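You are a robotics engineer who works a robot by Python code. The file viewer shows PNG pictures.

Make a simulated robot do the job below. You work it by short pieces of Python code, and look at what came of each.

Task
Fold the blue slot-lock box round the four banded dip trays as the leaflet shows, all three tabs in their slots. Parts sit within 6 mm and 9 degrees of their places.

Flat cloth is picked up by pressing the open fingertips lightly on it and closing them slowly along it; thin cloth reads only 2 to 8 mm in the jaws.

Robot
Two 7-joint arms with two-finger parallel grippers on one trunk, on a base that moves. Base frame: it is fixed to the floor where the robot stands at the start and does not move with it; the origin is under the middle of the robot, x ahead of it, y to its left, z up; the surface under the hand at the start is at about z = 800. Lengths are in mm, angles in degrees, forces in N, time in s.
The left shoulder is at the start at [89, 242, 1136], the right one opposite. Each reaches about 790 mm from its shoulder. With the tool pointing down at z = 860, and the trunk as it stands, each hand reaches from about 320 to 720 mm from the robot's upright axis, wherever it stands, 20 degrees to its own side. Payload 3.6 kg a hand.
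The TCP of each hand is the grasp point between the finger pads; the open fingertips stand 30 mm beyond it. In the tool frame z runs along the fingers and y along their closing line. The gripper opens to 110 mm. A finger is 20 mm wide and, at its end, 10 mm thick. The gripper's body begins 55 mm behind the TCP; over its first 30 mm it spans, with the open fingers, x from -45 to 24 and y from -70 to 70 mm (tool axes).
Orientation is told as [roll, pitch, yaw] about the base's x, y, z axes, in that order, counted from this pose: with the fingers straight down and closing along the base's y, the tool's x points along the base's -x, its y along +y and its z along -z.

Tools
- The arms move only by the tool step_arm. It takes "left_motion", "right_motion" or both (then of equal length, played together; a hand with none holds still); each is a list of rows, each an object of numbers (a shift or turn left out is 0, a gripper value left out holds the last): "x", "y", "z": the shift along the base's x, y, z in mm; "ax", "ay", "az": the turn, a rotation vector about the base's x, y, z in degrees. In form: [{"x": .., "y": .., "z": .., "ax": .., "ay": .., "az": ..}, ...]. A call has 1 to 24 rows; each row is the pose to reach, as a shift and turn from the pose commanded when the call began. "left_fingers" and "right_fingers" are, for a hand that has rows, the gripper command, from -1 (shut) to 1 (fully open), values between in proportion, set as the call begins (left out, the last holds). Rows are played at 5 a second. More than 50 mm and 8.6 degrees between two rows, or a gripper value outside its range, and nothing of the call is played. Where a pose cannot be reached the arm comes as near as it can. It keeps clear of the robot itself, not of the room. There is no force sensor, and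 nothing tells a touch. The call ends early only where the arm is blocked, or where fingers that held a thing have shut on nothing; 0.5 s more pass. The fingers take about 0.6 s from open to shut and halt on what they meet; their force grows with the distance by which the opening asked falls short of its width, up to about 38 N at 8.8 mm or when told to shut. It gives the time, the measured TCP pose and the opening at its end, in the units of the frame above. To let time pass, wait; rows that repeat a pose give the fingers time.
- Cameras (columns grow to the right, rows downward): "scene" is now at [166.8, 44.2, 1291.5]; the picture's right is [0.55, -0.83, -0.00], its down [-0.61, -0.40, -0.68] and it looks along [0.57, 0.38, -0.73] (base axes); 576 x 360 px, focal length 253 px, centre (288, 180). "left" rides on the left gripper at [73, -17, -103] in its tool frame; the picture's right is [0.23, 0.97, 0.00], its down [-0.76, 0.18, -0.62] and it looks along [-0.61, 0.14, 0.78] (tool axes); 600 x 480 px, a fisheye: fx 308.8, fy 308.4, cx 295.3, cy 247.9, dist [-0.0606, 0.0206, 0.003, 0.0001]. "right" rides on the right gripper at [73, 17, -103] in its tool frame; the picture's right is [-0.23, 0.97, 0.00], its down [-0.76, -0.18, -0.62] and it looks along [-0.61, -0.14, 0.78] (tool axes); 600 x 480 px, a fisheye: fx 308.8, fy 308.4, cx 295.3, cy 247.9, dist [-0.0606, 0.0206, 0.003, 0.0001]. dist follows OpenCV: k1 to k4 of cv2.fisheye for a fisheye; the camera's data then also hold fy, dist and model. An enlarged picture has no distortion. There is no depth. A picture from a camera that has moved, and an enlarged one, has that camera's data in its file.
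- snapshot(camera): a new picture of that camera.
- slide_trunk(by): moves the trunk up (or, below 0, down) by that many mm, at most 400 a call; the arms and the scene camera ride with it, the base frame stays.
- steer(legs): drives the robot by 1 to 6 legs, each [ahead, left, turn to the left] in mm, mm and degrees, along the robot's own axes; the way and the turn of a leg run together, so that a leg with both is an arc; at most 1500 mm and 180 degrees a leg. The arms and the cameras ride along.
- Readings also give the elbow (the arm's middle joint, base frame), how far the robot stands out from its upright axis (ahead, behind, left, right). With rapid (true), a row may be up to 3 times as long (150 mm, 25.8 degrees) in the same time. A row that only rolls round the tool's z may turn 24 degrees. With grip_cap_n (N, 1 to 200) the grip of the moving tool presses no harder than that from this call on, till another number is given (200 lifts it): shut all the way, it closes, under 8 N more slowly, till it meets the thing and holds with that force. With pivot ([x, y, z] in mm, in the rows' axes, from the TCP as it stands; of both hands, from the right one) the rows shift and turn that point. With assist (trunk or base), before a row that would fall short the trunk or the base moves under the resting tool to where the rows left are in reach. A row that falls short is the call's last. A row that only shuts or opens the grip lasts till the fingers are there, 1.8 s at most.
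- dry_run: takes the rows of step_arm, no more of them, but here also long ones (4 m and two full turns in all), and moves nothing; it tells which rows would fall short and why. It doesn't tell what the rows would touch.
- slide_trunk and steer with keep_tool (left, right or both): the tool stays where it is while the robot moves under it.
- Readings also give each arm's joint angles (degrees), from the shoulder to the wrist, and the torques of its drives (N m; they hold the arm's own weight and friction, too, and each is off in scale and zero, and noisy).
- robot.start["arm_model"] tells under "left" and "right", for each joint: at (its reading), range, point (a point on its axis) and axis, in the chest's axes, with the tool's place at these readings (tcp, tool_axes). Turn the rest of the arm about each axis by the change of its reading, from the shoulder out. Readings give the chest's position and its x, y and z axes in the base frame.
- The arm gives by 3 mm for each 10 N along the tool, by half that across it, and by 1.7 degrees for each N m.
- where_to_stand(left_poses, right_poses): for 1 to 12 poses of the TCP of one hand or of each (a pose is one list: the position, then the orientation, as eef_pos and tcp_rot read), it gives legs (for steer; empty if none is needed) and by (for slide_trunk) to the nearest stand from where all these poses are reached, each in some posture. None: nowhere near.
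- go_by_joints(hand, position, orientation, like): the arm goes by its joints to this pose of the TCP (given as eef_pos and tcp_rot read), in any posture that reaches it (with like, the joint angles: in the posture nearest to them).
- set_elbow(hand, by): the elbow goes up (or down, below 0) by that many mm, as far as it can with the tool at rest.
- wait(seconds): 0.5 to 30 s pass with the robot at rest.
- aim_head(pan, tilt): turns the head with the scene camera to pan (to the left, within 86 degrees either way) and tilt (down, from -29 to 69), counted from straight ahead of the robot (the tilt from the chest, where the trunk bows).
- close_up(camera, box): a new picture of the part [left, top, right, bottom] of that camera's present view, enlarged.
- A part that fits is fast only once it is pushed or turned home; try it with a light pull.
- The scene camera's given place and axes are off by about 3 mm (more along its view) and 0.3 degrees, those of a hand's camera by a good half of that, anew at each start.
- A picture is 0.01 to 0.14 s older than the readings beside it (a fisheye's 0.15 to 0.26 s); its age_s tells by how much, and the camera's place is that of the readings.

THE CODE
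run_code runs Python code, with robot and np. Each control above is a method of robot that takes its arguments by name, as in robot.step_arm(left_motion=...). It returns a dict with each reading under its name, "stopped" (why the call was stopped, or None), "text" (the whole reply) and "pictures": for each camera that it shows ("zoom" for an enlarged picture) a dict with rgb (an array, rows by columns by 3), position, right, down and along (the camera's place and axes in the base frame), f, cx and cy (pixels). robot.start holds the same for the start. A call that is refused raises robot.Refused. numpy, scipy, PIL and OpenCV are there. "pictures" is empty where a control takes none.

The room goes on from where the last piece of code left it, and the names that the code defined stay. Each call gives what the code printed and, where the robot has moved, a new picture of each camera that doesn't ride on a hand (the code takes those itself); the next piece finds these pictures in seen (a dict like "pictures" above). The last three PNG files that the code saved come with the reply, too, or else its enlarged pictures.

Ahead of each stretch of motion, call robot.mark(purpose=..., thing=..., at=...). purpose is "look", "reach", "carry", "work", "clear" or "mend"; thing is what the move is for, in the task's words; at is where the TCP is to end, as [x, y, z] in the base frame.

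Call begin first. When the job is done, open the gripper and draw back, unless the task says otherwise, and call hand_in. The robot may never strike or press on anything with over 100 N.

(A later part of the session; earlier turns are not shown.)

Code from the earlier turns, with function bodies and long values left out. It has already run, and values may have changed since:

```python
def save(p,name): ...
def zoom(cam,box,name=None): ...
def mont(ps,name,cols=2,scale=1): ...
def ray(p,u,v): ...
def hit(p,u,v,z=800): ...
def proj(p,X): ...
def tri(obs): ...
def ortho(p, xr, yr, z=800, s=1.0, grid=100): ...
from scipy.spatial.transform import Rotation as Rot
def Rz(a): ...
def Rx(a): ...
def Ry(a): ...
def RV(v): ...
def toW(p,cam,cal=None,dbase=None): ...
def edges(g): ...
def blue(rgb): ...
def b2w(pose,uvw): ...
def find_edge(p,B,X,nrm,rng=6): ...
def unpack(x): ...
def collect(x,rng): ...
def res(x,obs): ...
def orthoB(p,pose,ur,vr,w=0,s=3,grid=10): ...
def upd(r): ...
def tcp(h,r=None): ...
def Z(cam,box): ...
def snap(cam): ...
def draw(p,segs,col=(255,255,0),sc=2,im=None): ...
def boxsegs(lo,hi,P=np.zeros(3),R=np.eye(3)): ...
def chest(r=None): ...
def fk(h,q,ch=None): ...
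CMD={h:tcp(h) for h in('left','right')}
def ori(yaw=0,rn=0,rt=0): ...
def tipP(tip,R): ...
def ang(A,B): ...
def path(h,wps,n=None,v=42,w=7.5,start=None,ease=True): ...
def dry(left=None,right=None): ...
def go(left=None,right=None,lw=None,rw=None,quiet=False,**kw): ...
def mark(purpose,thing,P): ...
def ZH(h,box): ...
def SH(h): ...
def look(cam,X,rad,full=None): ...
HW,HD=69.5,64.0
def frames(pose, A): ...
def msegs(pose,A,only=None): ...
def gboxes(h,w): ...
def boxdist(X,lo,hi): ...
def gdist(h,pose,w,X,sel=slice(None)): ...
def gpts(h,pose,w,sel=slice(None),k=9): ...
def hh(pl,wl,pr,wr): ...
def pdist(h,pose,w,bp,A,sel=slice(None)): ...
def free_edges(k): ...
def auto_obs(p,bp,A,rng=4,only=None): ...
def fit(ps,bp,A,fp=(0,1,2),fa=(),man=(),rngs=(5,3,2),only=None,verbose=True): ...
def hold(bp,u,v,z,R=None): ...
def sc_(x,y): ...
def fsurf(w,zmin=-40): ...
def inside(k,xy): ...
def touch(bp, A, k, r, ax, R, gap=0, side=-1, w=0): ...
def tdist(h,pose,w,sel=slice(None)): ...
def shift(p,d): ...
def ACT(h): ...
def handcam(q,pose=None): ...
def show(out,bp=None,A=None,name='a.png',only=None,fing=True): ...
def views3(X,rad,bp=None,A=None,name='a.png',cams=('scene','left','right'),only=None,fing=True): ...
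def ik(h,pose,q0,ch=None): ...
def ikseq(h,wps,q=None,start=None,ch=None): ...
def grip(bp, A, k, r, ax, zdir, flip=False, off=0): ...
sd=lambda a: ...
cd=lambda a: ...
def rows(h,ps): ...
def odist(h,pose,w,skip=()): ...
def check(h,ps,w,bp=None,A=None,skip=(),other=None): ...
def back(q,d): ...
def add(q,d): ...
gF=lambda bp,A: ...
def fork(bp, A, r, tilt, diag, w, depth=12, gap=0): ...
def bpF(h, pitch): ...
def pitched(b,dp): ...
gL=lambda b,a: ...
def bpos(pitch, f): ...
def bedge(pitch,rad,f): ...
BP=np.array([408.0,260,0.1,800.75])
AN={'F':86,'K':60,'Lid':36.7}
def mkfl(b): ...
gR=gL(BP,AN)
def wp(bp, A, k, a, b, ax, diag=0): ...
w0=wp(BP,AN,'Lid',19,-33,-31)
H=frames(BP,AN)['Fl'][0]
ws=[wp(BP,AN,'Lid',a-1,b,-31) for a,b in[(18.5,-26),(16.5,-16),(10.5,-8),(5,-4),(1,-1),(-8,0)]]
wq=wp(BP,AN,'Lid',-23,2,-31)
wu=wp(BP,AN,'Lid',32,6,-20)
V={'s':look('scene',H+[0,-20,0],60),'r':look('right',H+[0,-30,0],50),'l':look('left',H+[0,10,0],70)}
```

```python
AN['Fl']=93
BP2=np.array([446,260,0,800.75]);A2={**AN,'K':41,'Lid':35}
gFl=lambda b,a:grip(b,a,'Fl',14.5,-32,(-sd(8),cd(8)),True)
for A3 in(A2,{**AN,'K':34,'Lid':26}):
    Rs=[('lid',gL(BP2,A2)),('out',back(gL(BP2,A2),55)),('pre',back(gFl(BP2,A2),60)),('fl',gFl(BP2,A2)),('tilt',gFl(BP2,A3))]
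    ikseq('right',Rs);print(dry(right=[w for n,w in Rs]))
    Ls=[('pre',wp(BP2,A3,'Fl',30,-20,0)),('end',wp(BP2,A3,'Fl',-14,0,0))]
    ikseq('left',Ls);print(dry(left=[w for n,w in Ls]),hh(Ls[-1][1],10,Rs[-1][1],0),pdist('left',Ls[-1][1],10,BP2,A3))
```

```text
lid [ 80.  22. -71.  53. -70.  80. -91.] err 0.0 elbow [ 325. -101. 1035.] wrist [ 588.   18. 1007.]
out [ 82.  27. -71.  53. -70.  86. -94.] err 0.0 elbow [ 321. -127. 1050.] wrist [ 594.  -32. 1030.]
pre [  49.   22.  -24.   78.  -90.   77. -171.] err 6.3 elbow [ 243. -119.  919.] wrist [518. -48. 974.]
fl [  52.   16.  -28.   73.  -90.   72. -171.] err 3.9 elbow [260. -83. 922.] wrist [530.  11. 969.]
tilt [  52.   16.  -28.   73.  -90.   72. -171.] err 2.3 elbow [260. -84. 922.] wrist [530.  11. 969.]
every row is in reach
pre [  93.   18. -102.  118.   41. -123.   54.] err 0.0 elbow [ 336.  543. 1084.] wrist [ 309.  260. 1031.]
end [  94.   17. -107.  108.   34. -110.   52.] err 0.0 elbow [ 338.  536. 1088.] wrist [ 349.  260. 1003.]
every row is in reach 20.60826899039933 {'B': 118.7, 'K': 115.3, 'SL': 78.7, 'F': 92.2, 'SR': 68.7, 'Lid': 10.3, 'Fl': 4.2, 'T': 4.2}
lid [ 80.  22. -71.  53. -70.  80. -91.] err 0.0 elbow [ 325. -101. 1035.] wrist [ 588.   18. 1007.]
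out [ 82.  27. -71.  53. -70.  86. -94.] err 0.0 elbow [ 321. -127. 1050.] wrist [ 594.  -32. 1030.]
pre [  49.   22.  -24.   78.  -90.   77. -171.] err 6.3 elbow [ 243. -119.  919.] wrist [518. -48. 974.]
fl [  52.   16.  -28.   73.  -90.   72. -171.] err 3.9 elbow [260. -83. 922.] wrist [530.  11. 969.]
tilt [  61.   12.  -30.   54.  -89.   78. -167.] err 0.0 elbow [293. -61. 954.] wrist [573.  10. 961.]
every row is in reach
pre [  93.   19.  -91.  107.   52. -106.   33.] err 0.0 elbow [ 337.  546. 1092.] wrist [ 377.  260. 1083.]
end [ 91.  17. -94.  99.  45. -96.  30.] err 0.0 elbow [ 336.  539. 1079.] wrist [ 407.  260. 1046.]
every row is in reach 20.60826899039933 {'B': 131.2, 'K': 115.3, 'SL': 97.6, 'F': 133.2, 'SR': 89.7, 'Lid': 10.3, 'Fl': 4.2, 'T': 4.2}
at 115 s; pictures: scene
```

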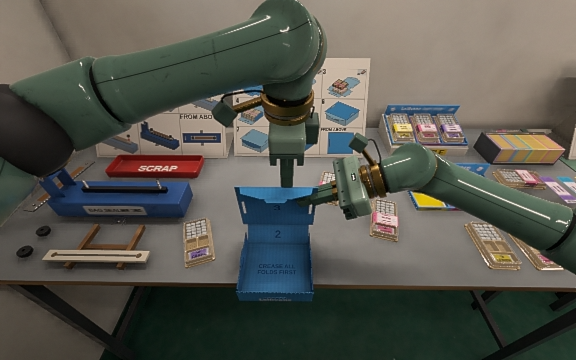

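```python
gFl=lambda b,a:grip(b,a,'Fl',13.8,-31,(-sd(17),cd(17)),True)
BP2=np.array([445,260,0,800.75])
ikseq('right',[('fl',gFl(BP2,A2))])
tb=gL(BP2,{**AN,'K':35,'Lid':32})
Lw=wp(BP2,A2,'Fl',75,-45,30)
pr=path('right',[gL((BP+BP2)/2-[8,0,0,0],{**AN,'K':38,'Lid':44}),tb],v=12)
pl=path('left',[add(CMD['left'],[-25,10,18]),Lw],n=len(pr)+3)
print(len(pr),[round(hh(a,26,b,0)) for a,b in zip(pl,pr)],dry(left=pl),dry(right=pr))
mark('carry','blue slot-lock box',tb[0]);go(pl,pr,lw=10)
q=gL(BP2,A2);go(right=path('right',[q],n=3),rw=22)
H=frames(BP2,A2)['Fl'][0]
V={'s':look('scene',[500,260,880],130),'r':look('right',H+[-10,-30,-20],70),'l':look('left',H+[0,10,0],90)};show(V,BP2,A2,'b.png')
```

```text
fl [  55.   28.  -46.   84.  -72.   45. -161.] err 0.0 elbow [ 257. -137.  943.] wrist [499.  19. 974.]
12 [59, 72, 84, 99, 117, 123, 129, 135, 142, 147, 149, 147] every row is in reach every row is in reach
left cmd [ 455.39  290.   1027.75] err [-1.41 -1.08  1.05] [-0.1  0.1 -0. ] w 9.7 q [98.0, 22.9, -102.7, 131.2, 53.5, -135.5, 63.1] tq [13.67, -0.21, 6.0, 0.47, -0.96, -0.8, -0.04]
right cmd [585.92 189.81 920.39] err [-0.63  0.55  0.51] [-0.11 -0.07 -0.13] w 1.6 q [83.3, 12.5, -74.3, 32.4, -68.9, 93.3, -97.3] tq [17.62, -0.07, 3.46, 1.3, 0.91, 0.53, 0.0]
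right cmd [567.86 189.81 929.19] err [-0.91  1.78  0.61] [-0.31 -0.02 -0.28] w 22.5 q [80.0, 22.0, -71.4, 54.3, -69.4, 78.9, -89.7] tq [16.59, 0.3, 4.61, 1.53, 0.74, 0.13, -0.03]
at 120 s; pictures: scene, b.png
```

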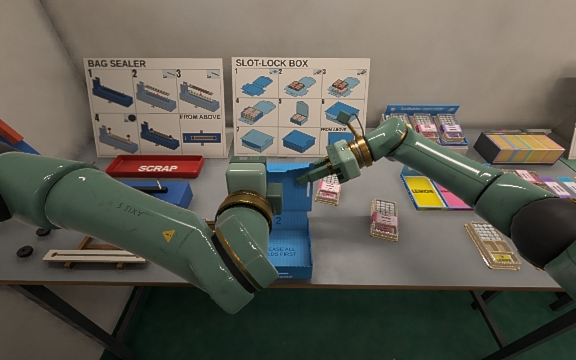

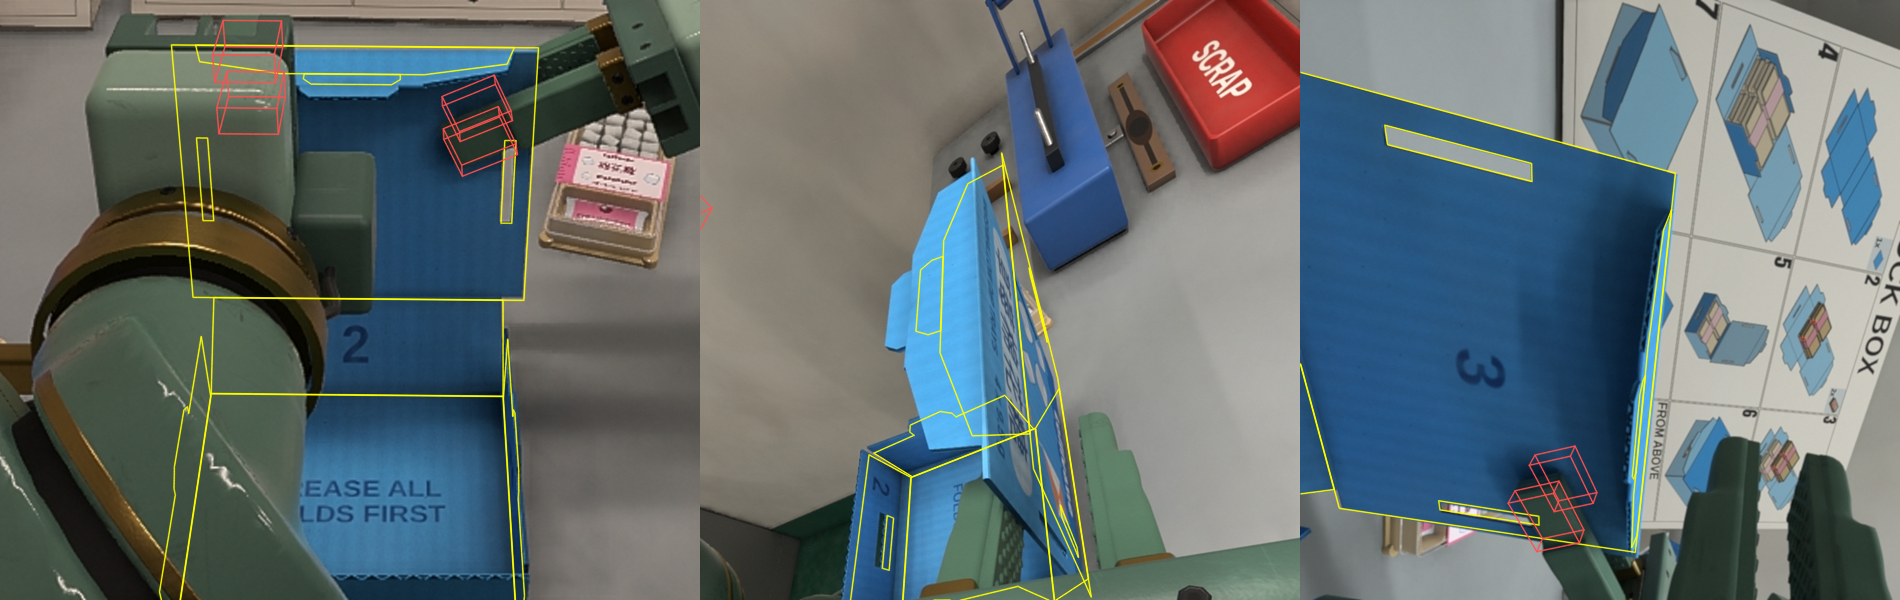

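```python
A2b={**A2,'K':43,'Lid':39}
pre=back(gFl(BP2,A2b),62)
pr=path('right',[back(CMD['right'],56)],n=3,ease=False);pr+=path('right',[pre],start=pr[-1]);check('right',pr[2::3],22,BP2,A2b)
mark('reach','flap of the lid',gFl(BP2,A2b)[0]);go(right=pr)
H=frames(BP2,A2b)['Fl'][0]
V={'s':look('scene',[490,240,870],140),'r':look('right',H+[-10,-30,-20],70),'l':look('left',H+[0,10,-20],110)};show(V,BP2,A2b,'b.png')
```

```text
0 [571. 166. 940.] tab 121.1 ('A', 98) [('Lid', 9.3), ('Fl', 22.3), ('T', 71.8)]
1 [565. 167. 942.] tab 132.3 ('A', 109) [('Lid', 10.5), ('Fl', 23.6), ('T', 70.7)]
2 [558. 167. 946.] tab 117.5 ('B', 95) [('Lid', 9.3), ('Fl', 19.4), ('T', 70.3)]
3 [550. 168. 951.] tab 106.3 ('B', 85) [('Lid', 9.5), ('Fl', 19.4), ('T', 69.2)]
4 [542. 169. 957.] tab 101.3 ('B', 80) [('Lid', 14.1), ('Fl', 23.6), ('T', 67.3)]
5 [533. 170. 963.] tab 103.3 ('B', 80) [('Lid', 22.7), ('Fl', 28.1), ('T', 67.7)]
right cmd [520.03 141.02 965.98] err [-2.49  1.39  1.52] [-0.25 -0.01 -0.12] w 22.5 q [48.3, 37.9, -41.8, 93.9, -65.4, 44.9, -169.6] tq [12.45, 4.17, 4.36, 2.7, 0.51, -0.16, 0.06]
at 124 s; pictures: scene, b.png
```

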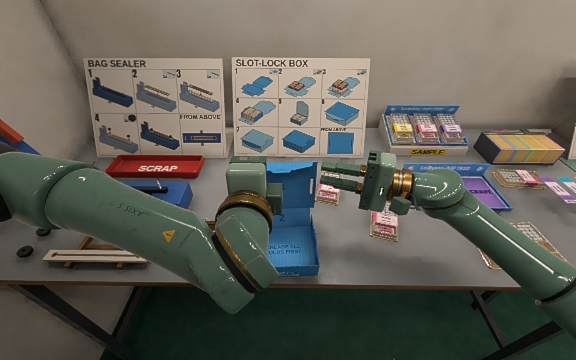

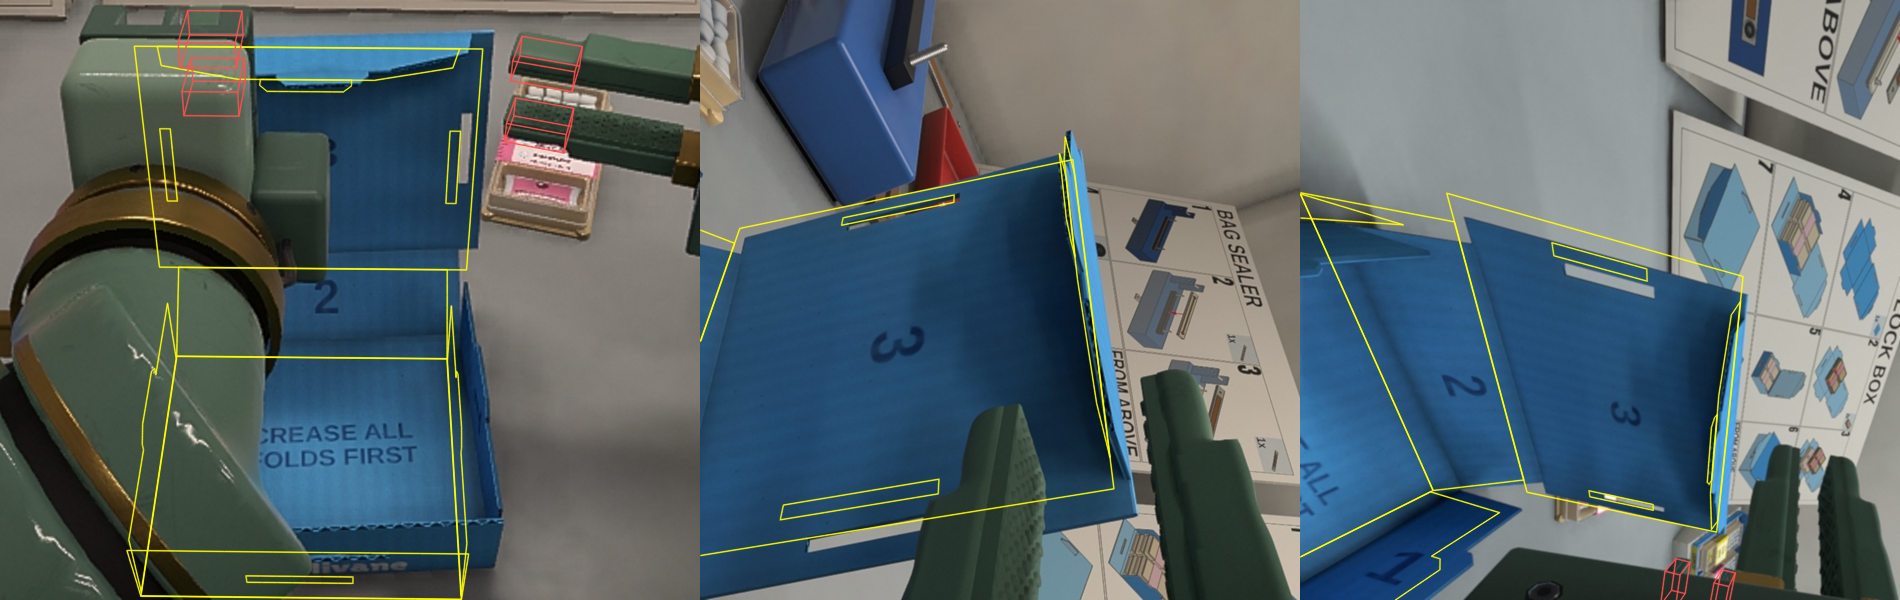

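```python
s_,r_,l_=V['s'],V['r'],V['l']
man=[(s_,'Lid',(132,-79.5),sc_(494,31)),(s_,'Lid',(0,-79.5),sc_(478,248)),(s_,'F',(44.8,HW),sc_(503,520)),(s_,'F',(0,HW),sc_(495,567)),
(r_,'Lid',(132,-79.5),(436,516)),(r_,'Lid',(0,79.5),(45,238)),(l_,'Lid',(0,79.5),(164,217)),(l_,'Lid',(132,79.5),(447,294)),(l_,'B',(HD,-HW),(157,485))]
b2,a2=fit([],BP2,A2b,fp=(0,1,2),fa=['K','Lid'],man=man,rngs=(2,))
b2,a2=fit([s_,r_,l_],b2,a2,fp=(0,1,2),fa=['K','Lid'],only=['K','Lid','F'],man=man,rngs=(2,))
V['r2']=look('right',frames(b2,a2)['Fl'][0]+[-15,-20,0],45)
show({k:V[k] for k in('s','r2','l')},b2,a2,'b.png')
```

```text
fit [455.75 248.05   3.44 800.75] {'F': 86, 'K': 50.2, 'Lid': 33.9, 'SR': 90.5, 'SL': 90, 'Fl': 93} n {'F': 8, 'Lid': 24, 'B': 4} rms 0.93
fit [455.84 247.98   3.62 800.75] {'F': 86, 'K': 49.8, 'Lid': 34.5, 'SR': 90.5, 'SL': 90, 'Fl': 93} n {'F': 11, 'K': 9, 'Lid': 76, 'B': 4} rms 0.78
at 124 s; pictures: b.png
```

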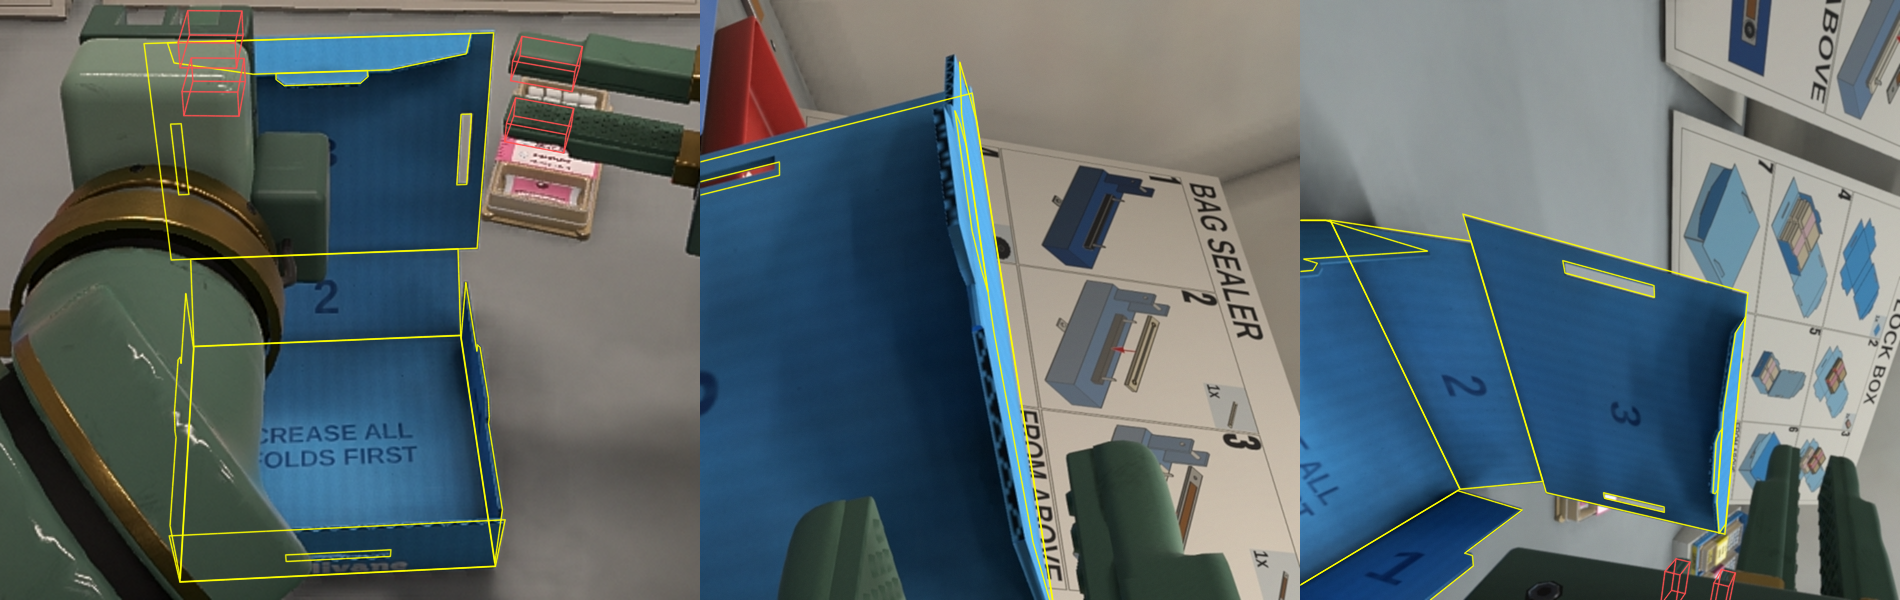

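```python
BP=b2.copy();AN={**a2,'Fl':87}
g=gFl(BP,AN);pr=path('right',[back(g,48),g],v=12)
print([pdist('right',q,22,BP,a2)['Lid'] for q in pr],dry(right=pr))
go(right=pr)
w0=wp(BP,AN,'Fl',22,-22,0)
mark('reach','tab of the flap',w0[0]);go(path('left',[w0],v=16),[g],rw=0)
H=frames(BP,AN)['T'][0]
V={'r':look('right',H,40),'l':look('left',H,40),'l2':look('left',H+[20,0,-30],110)};show(V,BP,AN,'b.png',only=['Lid','Fl','T'])
```

```text
[24.4, 18.2, 14.5, 11.2, 8.1, 6.0, 4.6, 4.1] every row is in reach
right cmd [543.54 193.72 970.19] err [-1.81  1.58  0.21] [-0.04 -0.01 -0.13] w 22.5 q [56.1, 29.3, -47.0, 84.4, -67.9, 48.0, -166.6] tq [13.83, 1.84, 4.63, 3.07, 0.56, -0.32, 0.11]
left cmd [ 488.61  250.05 1000.29] err [-1.15  1.06  1.11] [ 0.09  0.21 -0.12] w 9.7 q [95.3, 13.3, -105.0, 116.5, 49.8, -133.9, 64.6] tq [15.11, -0.5, 6.41, 0.64, -0.95, -0.67, -0.1]
right cmd [543.54 193.72 970.19] err [-1.23  1.59 -0.99] [-0.04 -0.01 -0.13] w 1.0 q [56.1, 29.4, -47.0, 84.6, -68.0, 47.8, -166.4] tq [14.36, 1.68, 4.95, 3.0, 0.63, -0.16, -0.07]
at 128 s; pictures: scene, b.png
```

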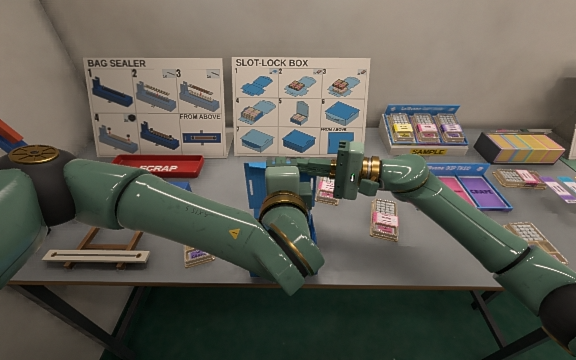

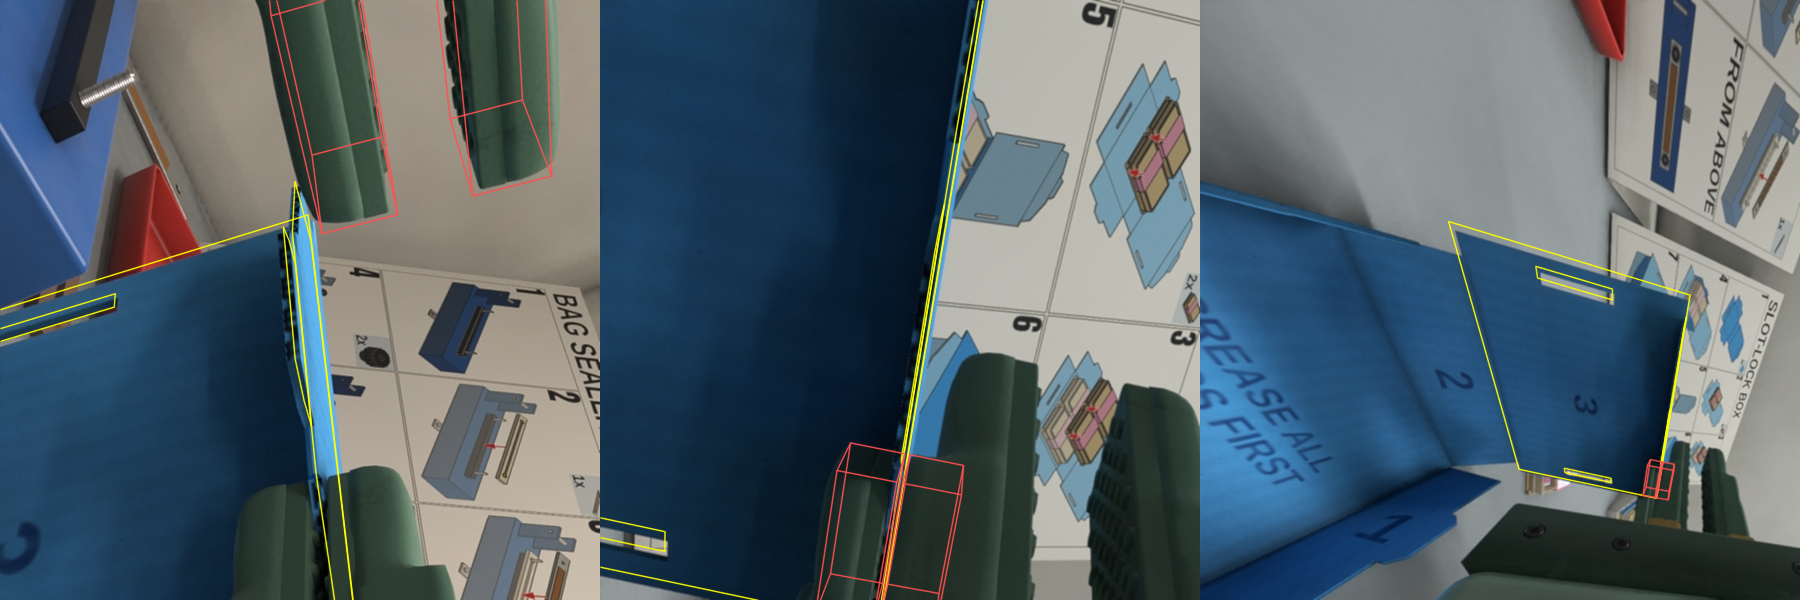

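```python
V={'r':look('right',H,22),'r2':look('right',H+[20,0,-40],90),'l2':look('left',H+[20,0,-50],85),'l':look('left',H,25)}
b6=np.r_[BP,0,0]
bl,_=fit([V['l2'],V['r2']],b6,AN,fp=range(6),only=['Lid'],rngs=(6,4,2))
o,M=frames(BP,AN)['T'];o2,M2=frames(bl,AN)['T'];print(M.T@(o2-o),Rot.from_matrix(M.T@M2).as_rotvec(degrees=True))
show({k:V[k] for k in('r','l')},bl,AN,'a.png',only=['Fl','T']);show({k:V[k] for k in('r2','l2')},bl,AN,'b.png',only=['Lid','Fl','T'])
```

```text
fit [458.11 244.96   3.93 801.05   0.31   0.06] {'F': 86, 'K': 49.8, 'Lid': 34.5, 'SR': 90.5, 'SL': 90, 'Fl': 87} n {'Lid': 33} rms 0.20
[-1.04 -2.89 -0.9 ] [-0.01 -0.31 -0.32]
at 128 s; pictures: a.png, b.png
```

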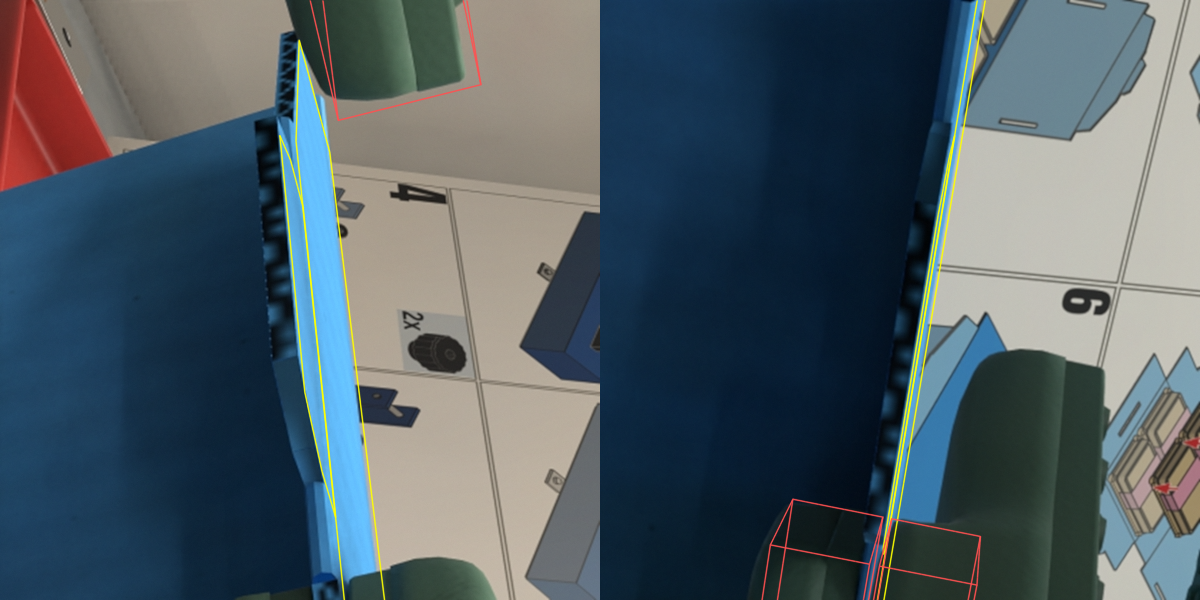

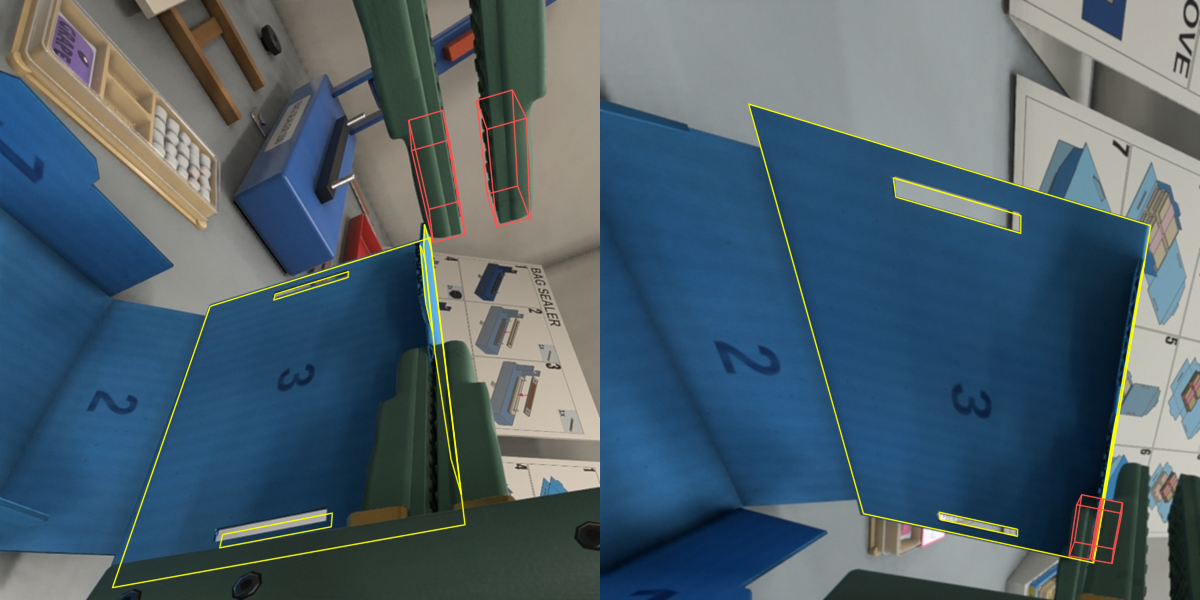

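```python
ws=[wp(bl,AN,'Fl',a,b,0) for a,b in[(4.5,-19.5),(3.3,-13),(2.6,-7),(2.2,-2),(1.6,0.5)]]
mark('work','tab of the flap',wp(bl,AN,'Fl',-12,0,0)[0])
p=path('left',ws[:1],n=3);go(p+path('left',ws[1:],v=4,start=ws[0]))
V={'r':look('right',H,25),'l':look('left',H,28)};show(V,bl,{**AN,'T':85},'a.png',only=['T'])
```

```text
left cmd [506.67 248.12 975.52] err [-3.49 -0.2  -0.72] [-0.13 -0.4   0.17] w 9.6 q [94.7, 11.5, -109.1, 110.6, 44.8, -128.4, 65.2] tq [14.82, 0.04, 5.83, -0.46, -0.71, -0.63, -0.09]
at 130 s; pictures: scene, a.png
```

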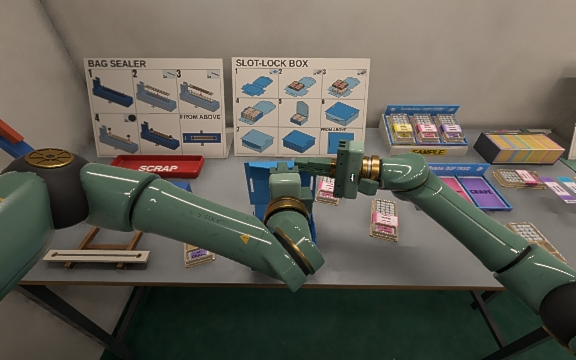

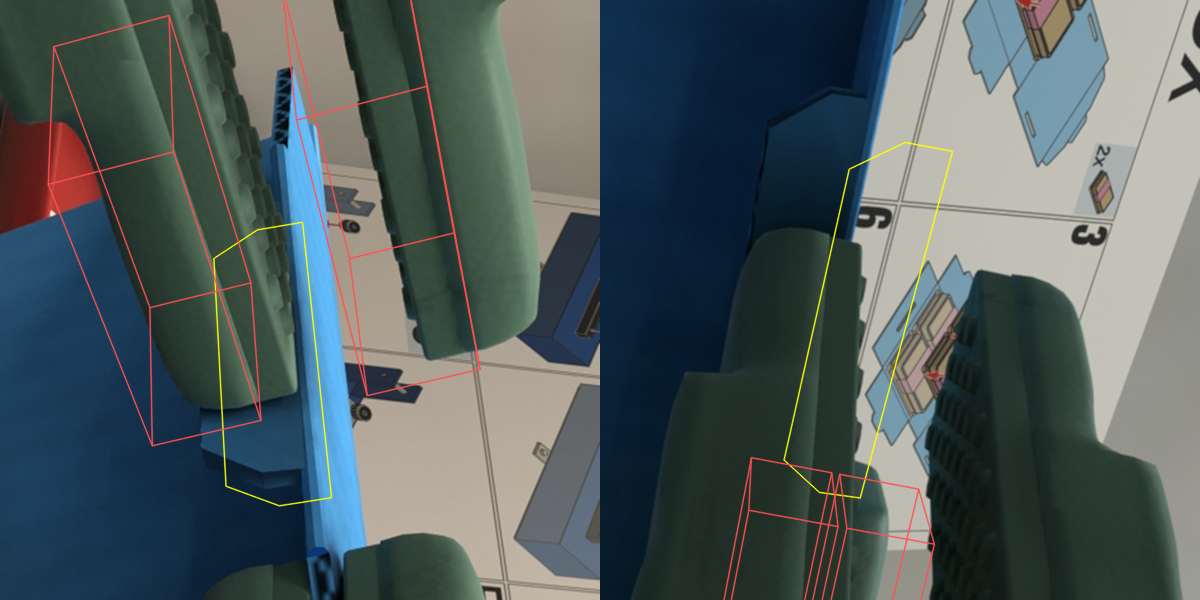

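```python
V={'r':look('right',H,25),'l':look('left',H,28)};show(V,bl,{**AN,'T':75},'a.png',only=['Fl'])
V={'r2':look('right',H+[20,0,-40],90),'l2':look('left',H+[0,0,-90],140)};show(V,bl,{**AN,'T':75},'b.png')
```

```text
at 130 s; pictures: a.png, b.png
```

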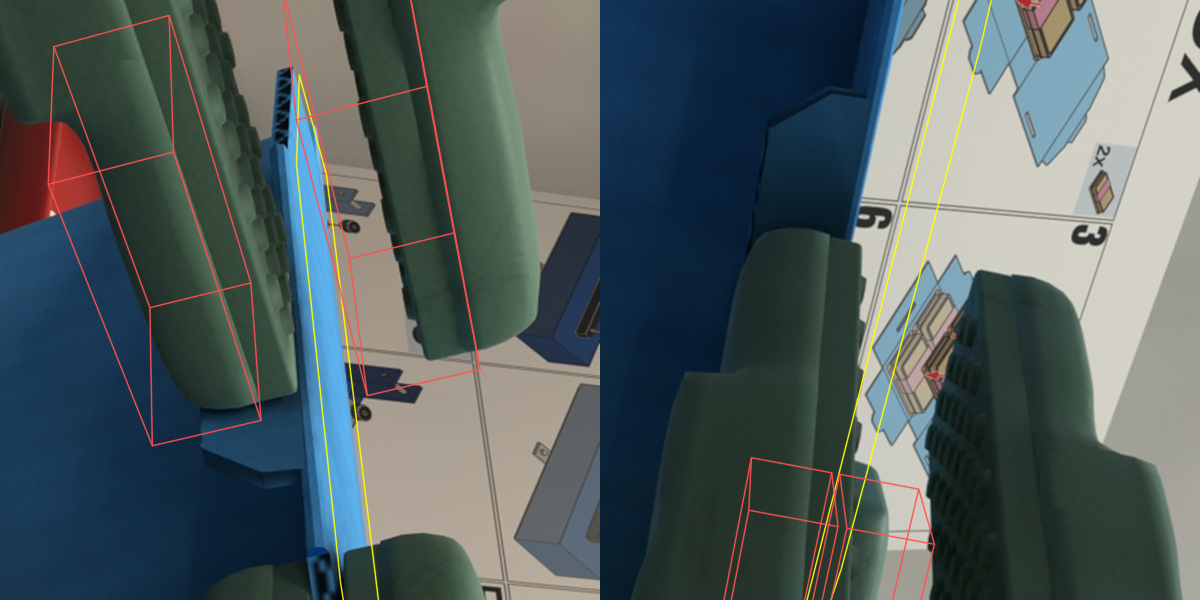

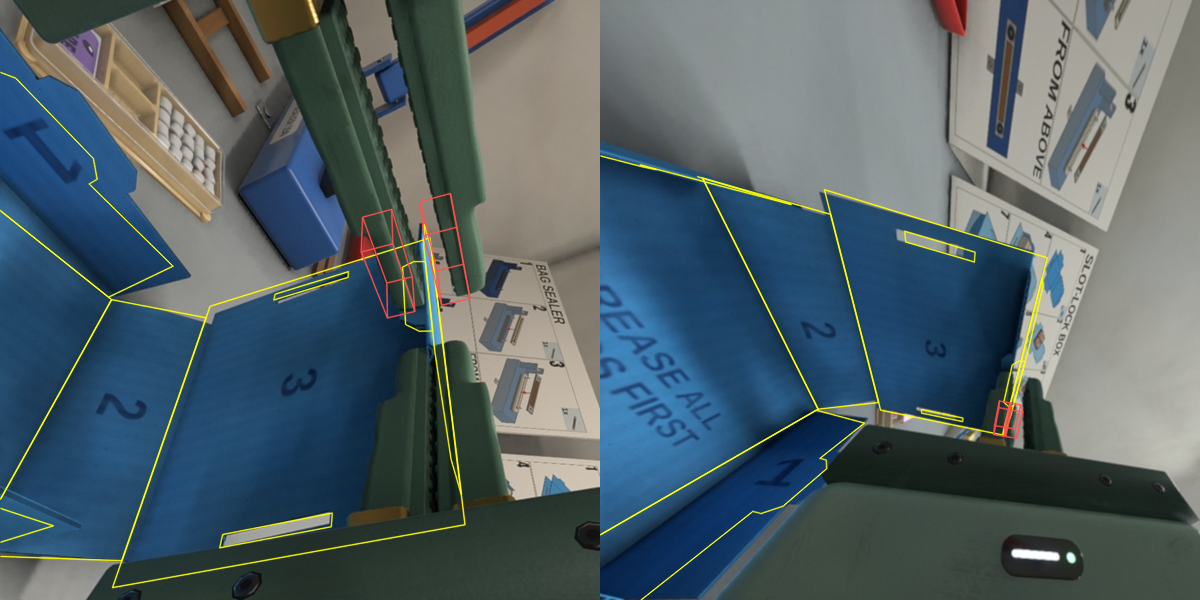

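```python
ws=[wp(bl,AN,'Fl',a,b,1) for a,b in[(1.0,4.8),(-3,5.5),(-7,5.5)]]
go(path('left',ws,v=3.5))
V={'r':look('right',H,25),'l':look('left',H,28)};show(V,None,None,'a.png',fing=False)
```

```text
left cmd [514.36 249.66 969.32] err [-0.15 -0.83  0.98] [0.04 0.01 0.17] w 10.2 q [95.1, 11.4, -110.3, 108.6, 43.2, -124.9, 64.2] tq [14.61, -1.38, 5.44, -0.07, -0.66, -0.35, -0.07]
at 132 s; pictures: scene, a.png
```

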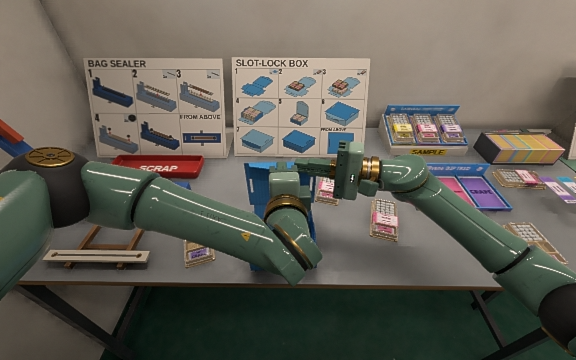

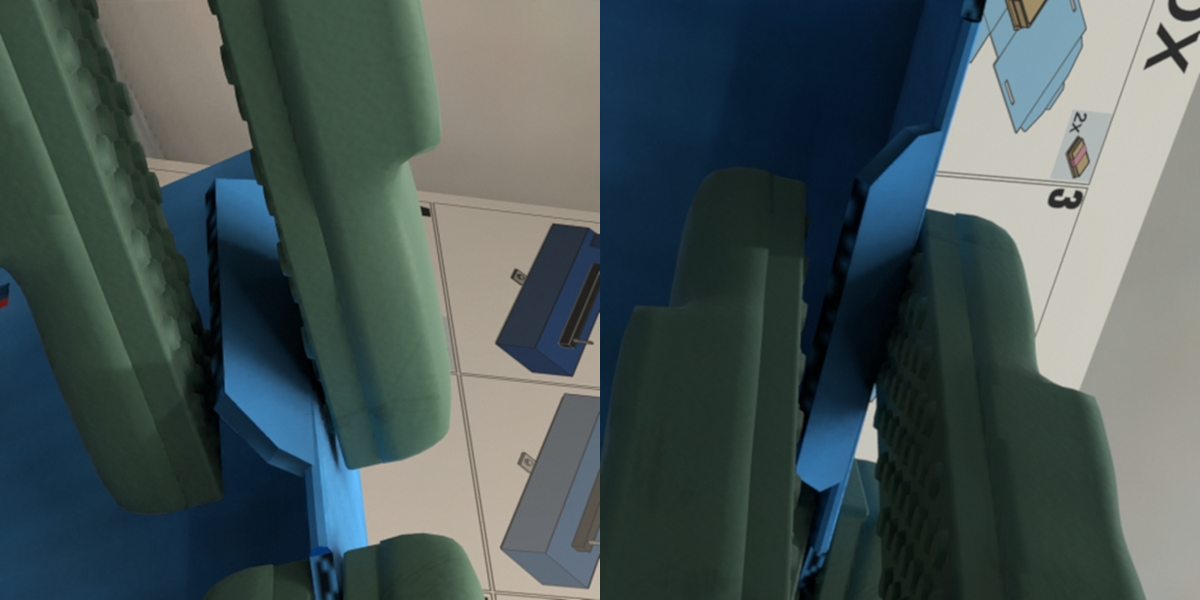

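```python
ws=[wp(bl,AN,'Fl',a,b,1) for a,b in[(2,4.5),(10,1),(9,-10),(3.5,-14),(2.4,-7),(1.3,-0.5)]]
mark('mend','tab of the flap',ws[-1][0]);go(path('left',ws,v=5.5))
V={'r':look('right',H,25),'l':look('left',H,28)};show(V,None,None,'a.png',fing=False)
```

```text
left cmd [507.04 249.15 976.47] err [-0.49 -0.98 -0.07] [-0.06  0.    0.17] w 10.1 q [94.7, 11.8, -108.9, 110.4, 44.5, -127.5, 64.2] tq [14.93, -0.49, 6.28, 0.3, -0.98, -0.74, -0.06]
at 134 s; pictures: scene, a.png
```

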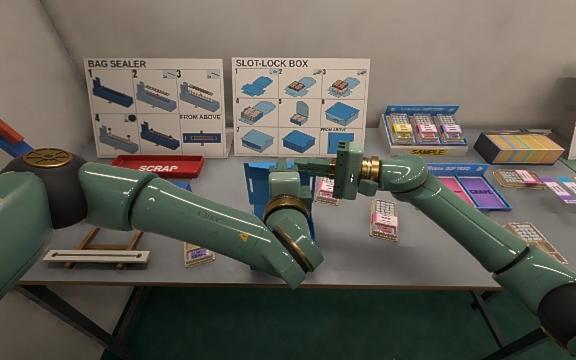

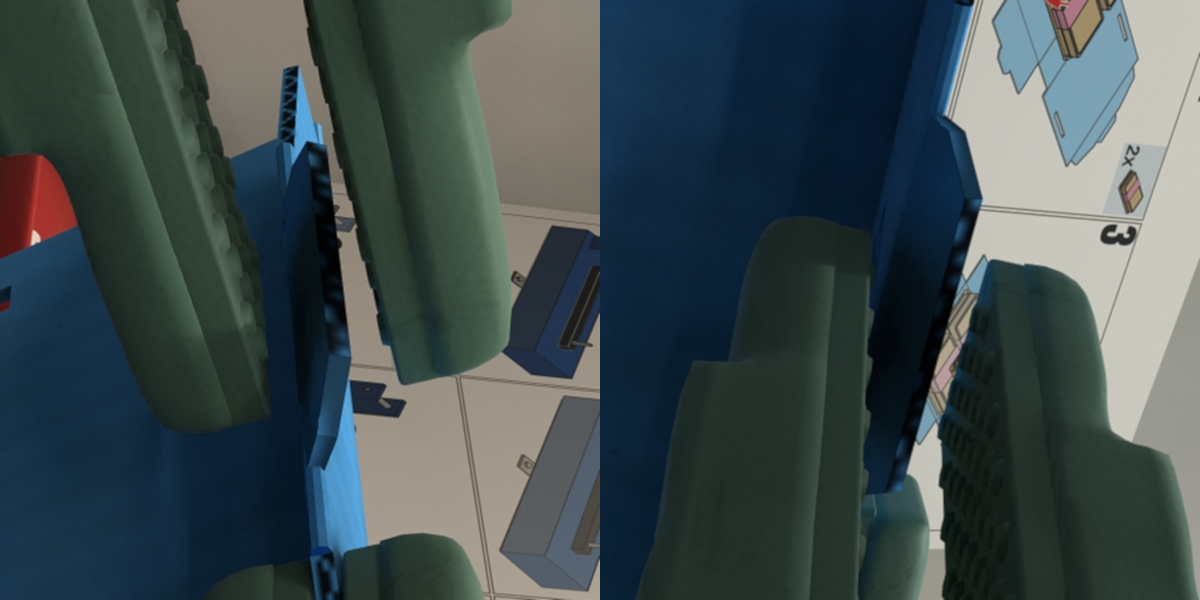

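```python
ws=[wp(bl,AN,'Fl',a,b,1) for a,b in[(12,-2),(17,-6),(16,-22),(10,-27),(4,-26)]]
go(path('left',ws,v=7))
V={'r':look('right',H,25),'l':look('left',H,28)};show(V,bl,{**AN,'T':-25},'a.png',only=['T'])
```

```text
left cmd [ 508.1   249.2  1002.09] err [-1.27 -1.76  0.51] [-0.05 -0.1   0.27] w 10.1 q [97.2, 12.4, -106.0, 112.4, 47.9, -128.7, 62.6] tq [15.54, -1.32, 6.25, -0.03, -1.0, -0.69, -0.05]
at 136 s; pictures: scene, a.png
```

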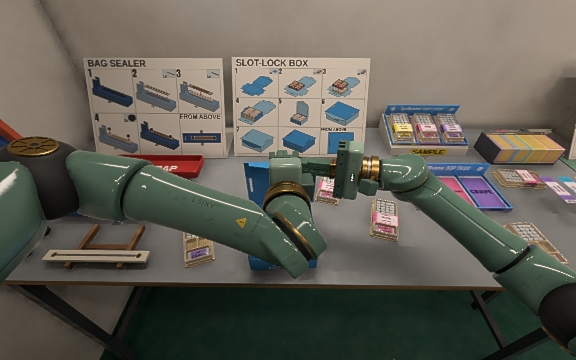

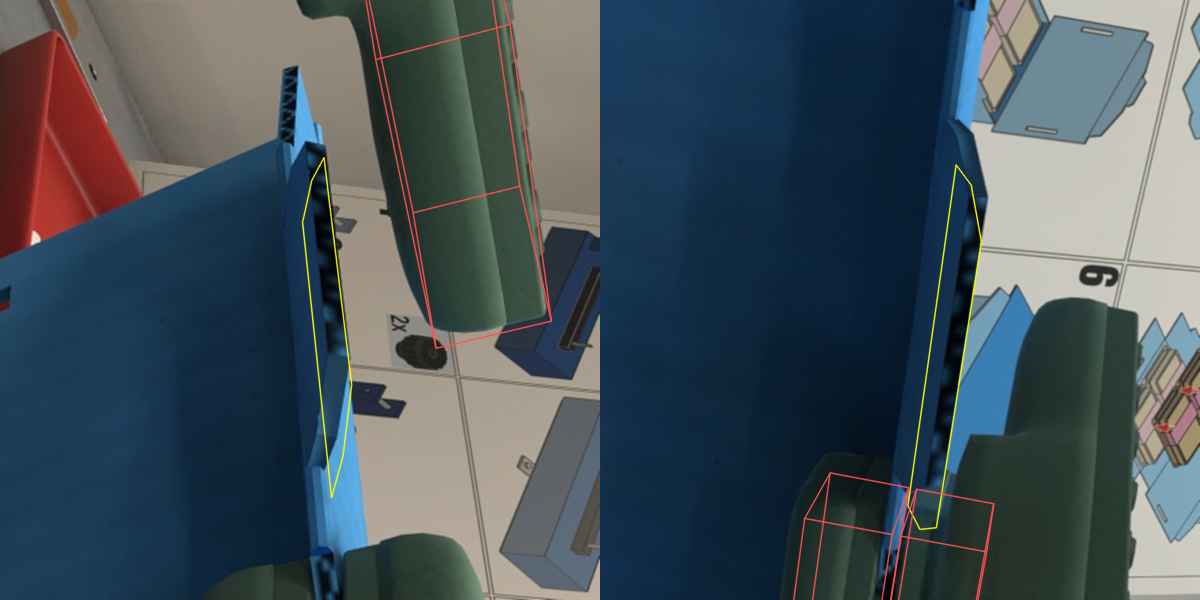

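```python
ws=[wp(bl,AN,'Fl',a,b,2) for a,b in[(3.2,-16),(2.4,-8),(1.2,-3),(0.3,-0.5)]]
go(path('left',ws,v=4.5))
V={'r':look('right',H,25),'l':look('left',H,28)};show(V,bl,{**AN,'T':90},'a.png',only=['T'])
```

```text
left cmd [507.96 250.22 976.32] err [-2.35 -0.46  1.88] [-0.15 -0.1   0.17] w 9.7 q [94.6, 12.1, -108.3, 110.9, 44.3, -127.7, 63.8] tq [14.29, 0.39, 5.64, -0.38, -0.7, -0.54, -0.03]
at 138 s; pictures: scene, a.png
```

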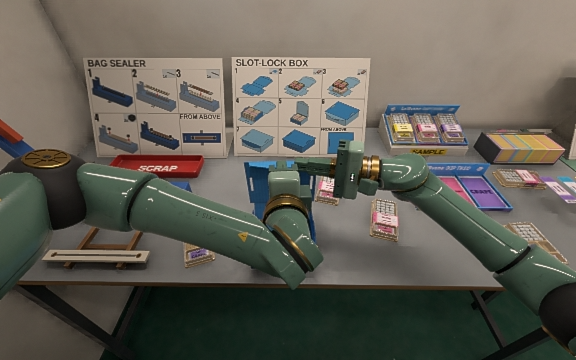

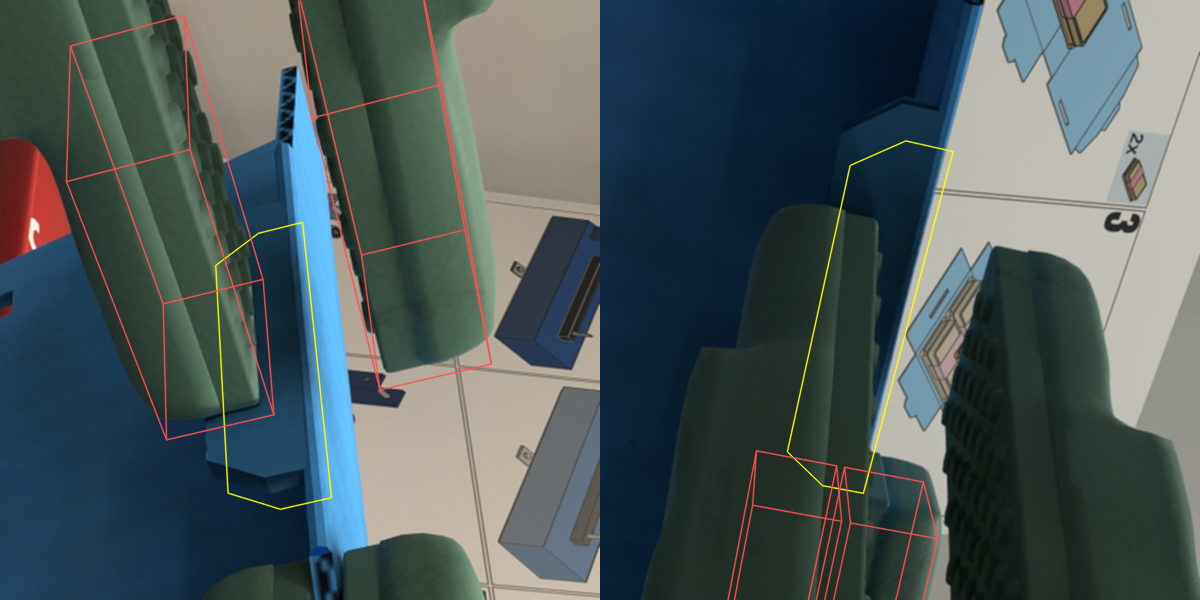

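```python
wq=wp(bl,AN,'Fl',-12,-0.3,2)
go(path('left',[wq],n=4))
V={'r':look('right',H,25),'l':look('left',H,28)};show(V,None,None,'a.png',fing=False)
```

```text
left cmd [520.07 251.05 974.33] err [-0.23  0.54 -0.53] [-0.06  0.1   0.17] w 10.3 q [96.3, 11.7, -110.2, 108.4, 43.4, -123.5, 63.3] tq [16.81, -0.09, 7.07, -0.24, -1.28, -1.06, -0.06]
at 140 s; pictures: scene, a.png
```

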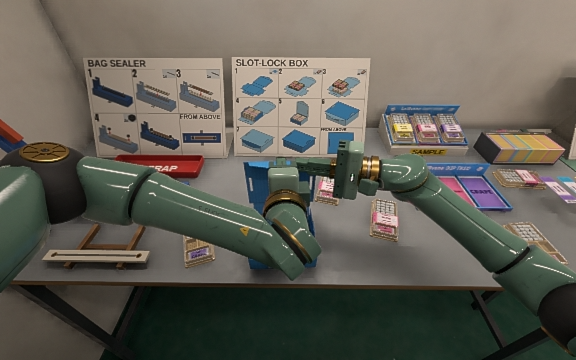

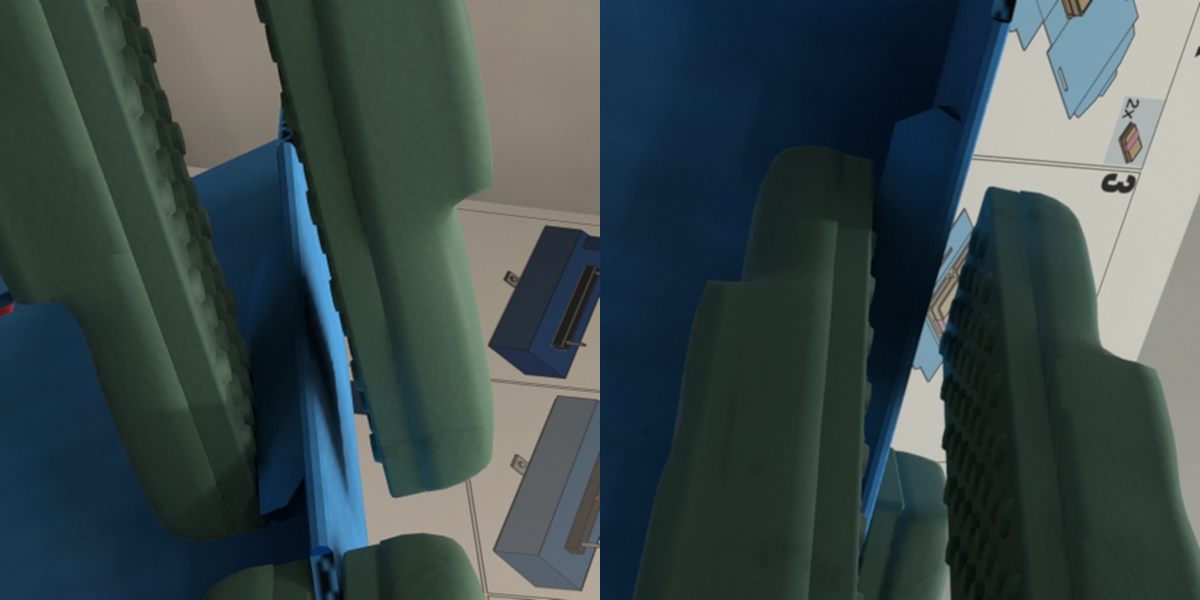

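```python
mark('work','tab of the flap',wq[0]);go([wq]*7,lw=0)
V={'r':look('right',H,25),'l':look('left',H,28)};show(V,None,None,'a.png',fing=False)
wu=wp(bl,AN,'Fl',25,4,2)
mark('clear','tab of the flap',wu[0]);go([wq,wp(bl,AN,'Fl',-12,1,2),wp(bl,AN,'Fl',-10,3,2)]+path('left',[wu],n=4,start=wp(bl,AN,'Fl',-10,3,2)),lw=24)
V={'r':look('right',H,25),'l':look('left',H,28)};show(V,bl,{**AN,'T':90},'b.png',only=['T'],fing=False)
```

```text
left cmd [520.07 251.05 974.33] err [-0.18  0.62 -0.43] [0.12 0.32 0.27] w 1.6 q [96.4, 11.7, -110.1, 108.4, 43.7, -123.4, 63.1] tq [16.37, -1.14, 7.02, 0.15, -1.43, -1.15, -0.02]
left cmd [482.93 248.5  975.48] err [-1.73 -1.04 -0.88] [0.04 0.01 0.17] w 24.0 q [91.6, 12.0, -106.8, 114.6, 47.2, -135.7, 66.9] tq [14.27, -1.63, 6.46, 0.38, -0.92, -0.85, -0.01]
at 144 s; pictures: scene, a.png, b.png
```

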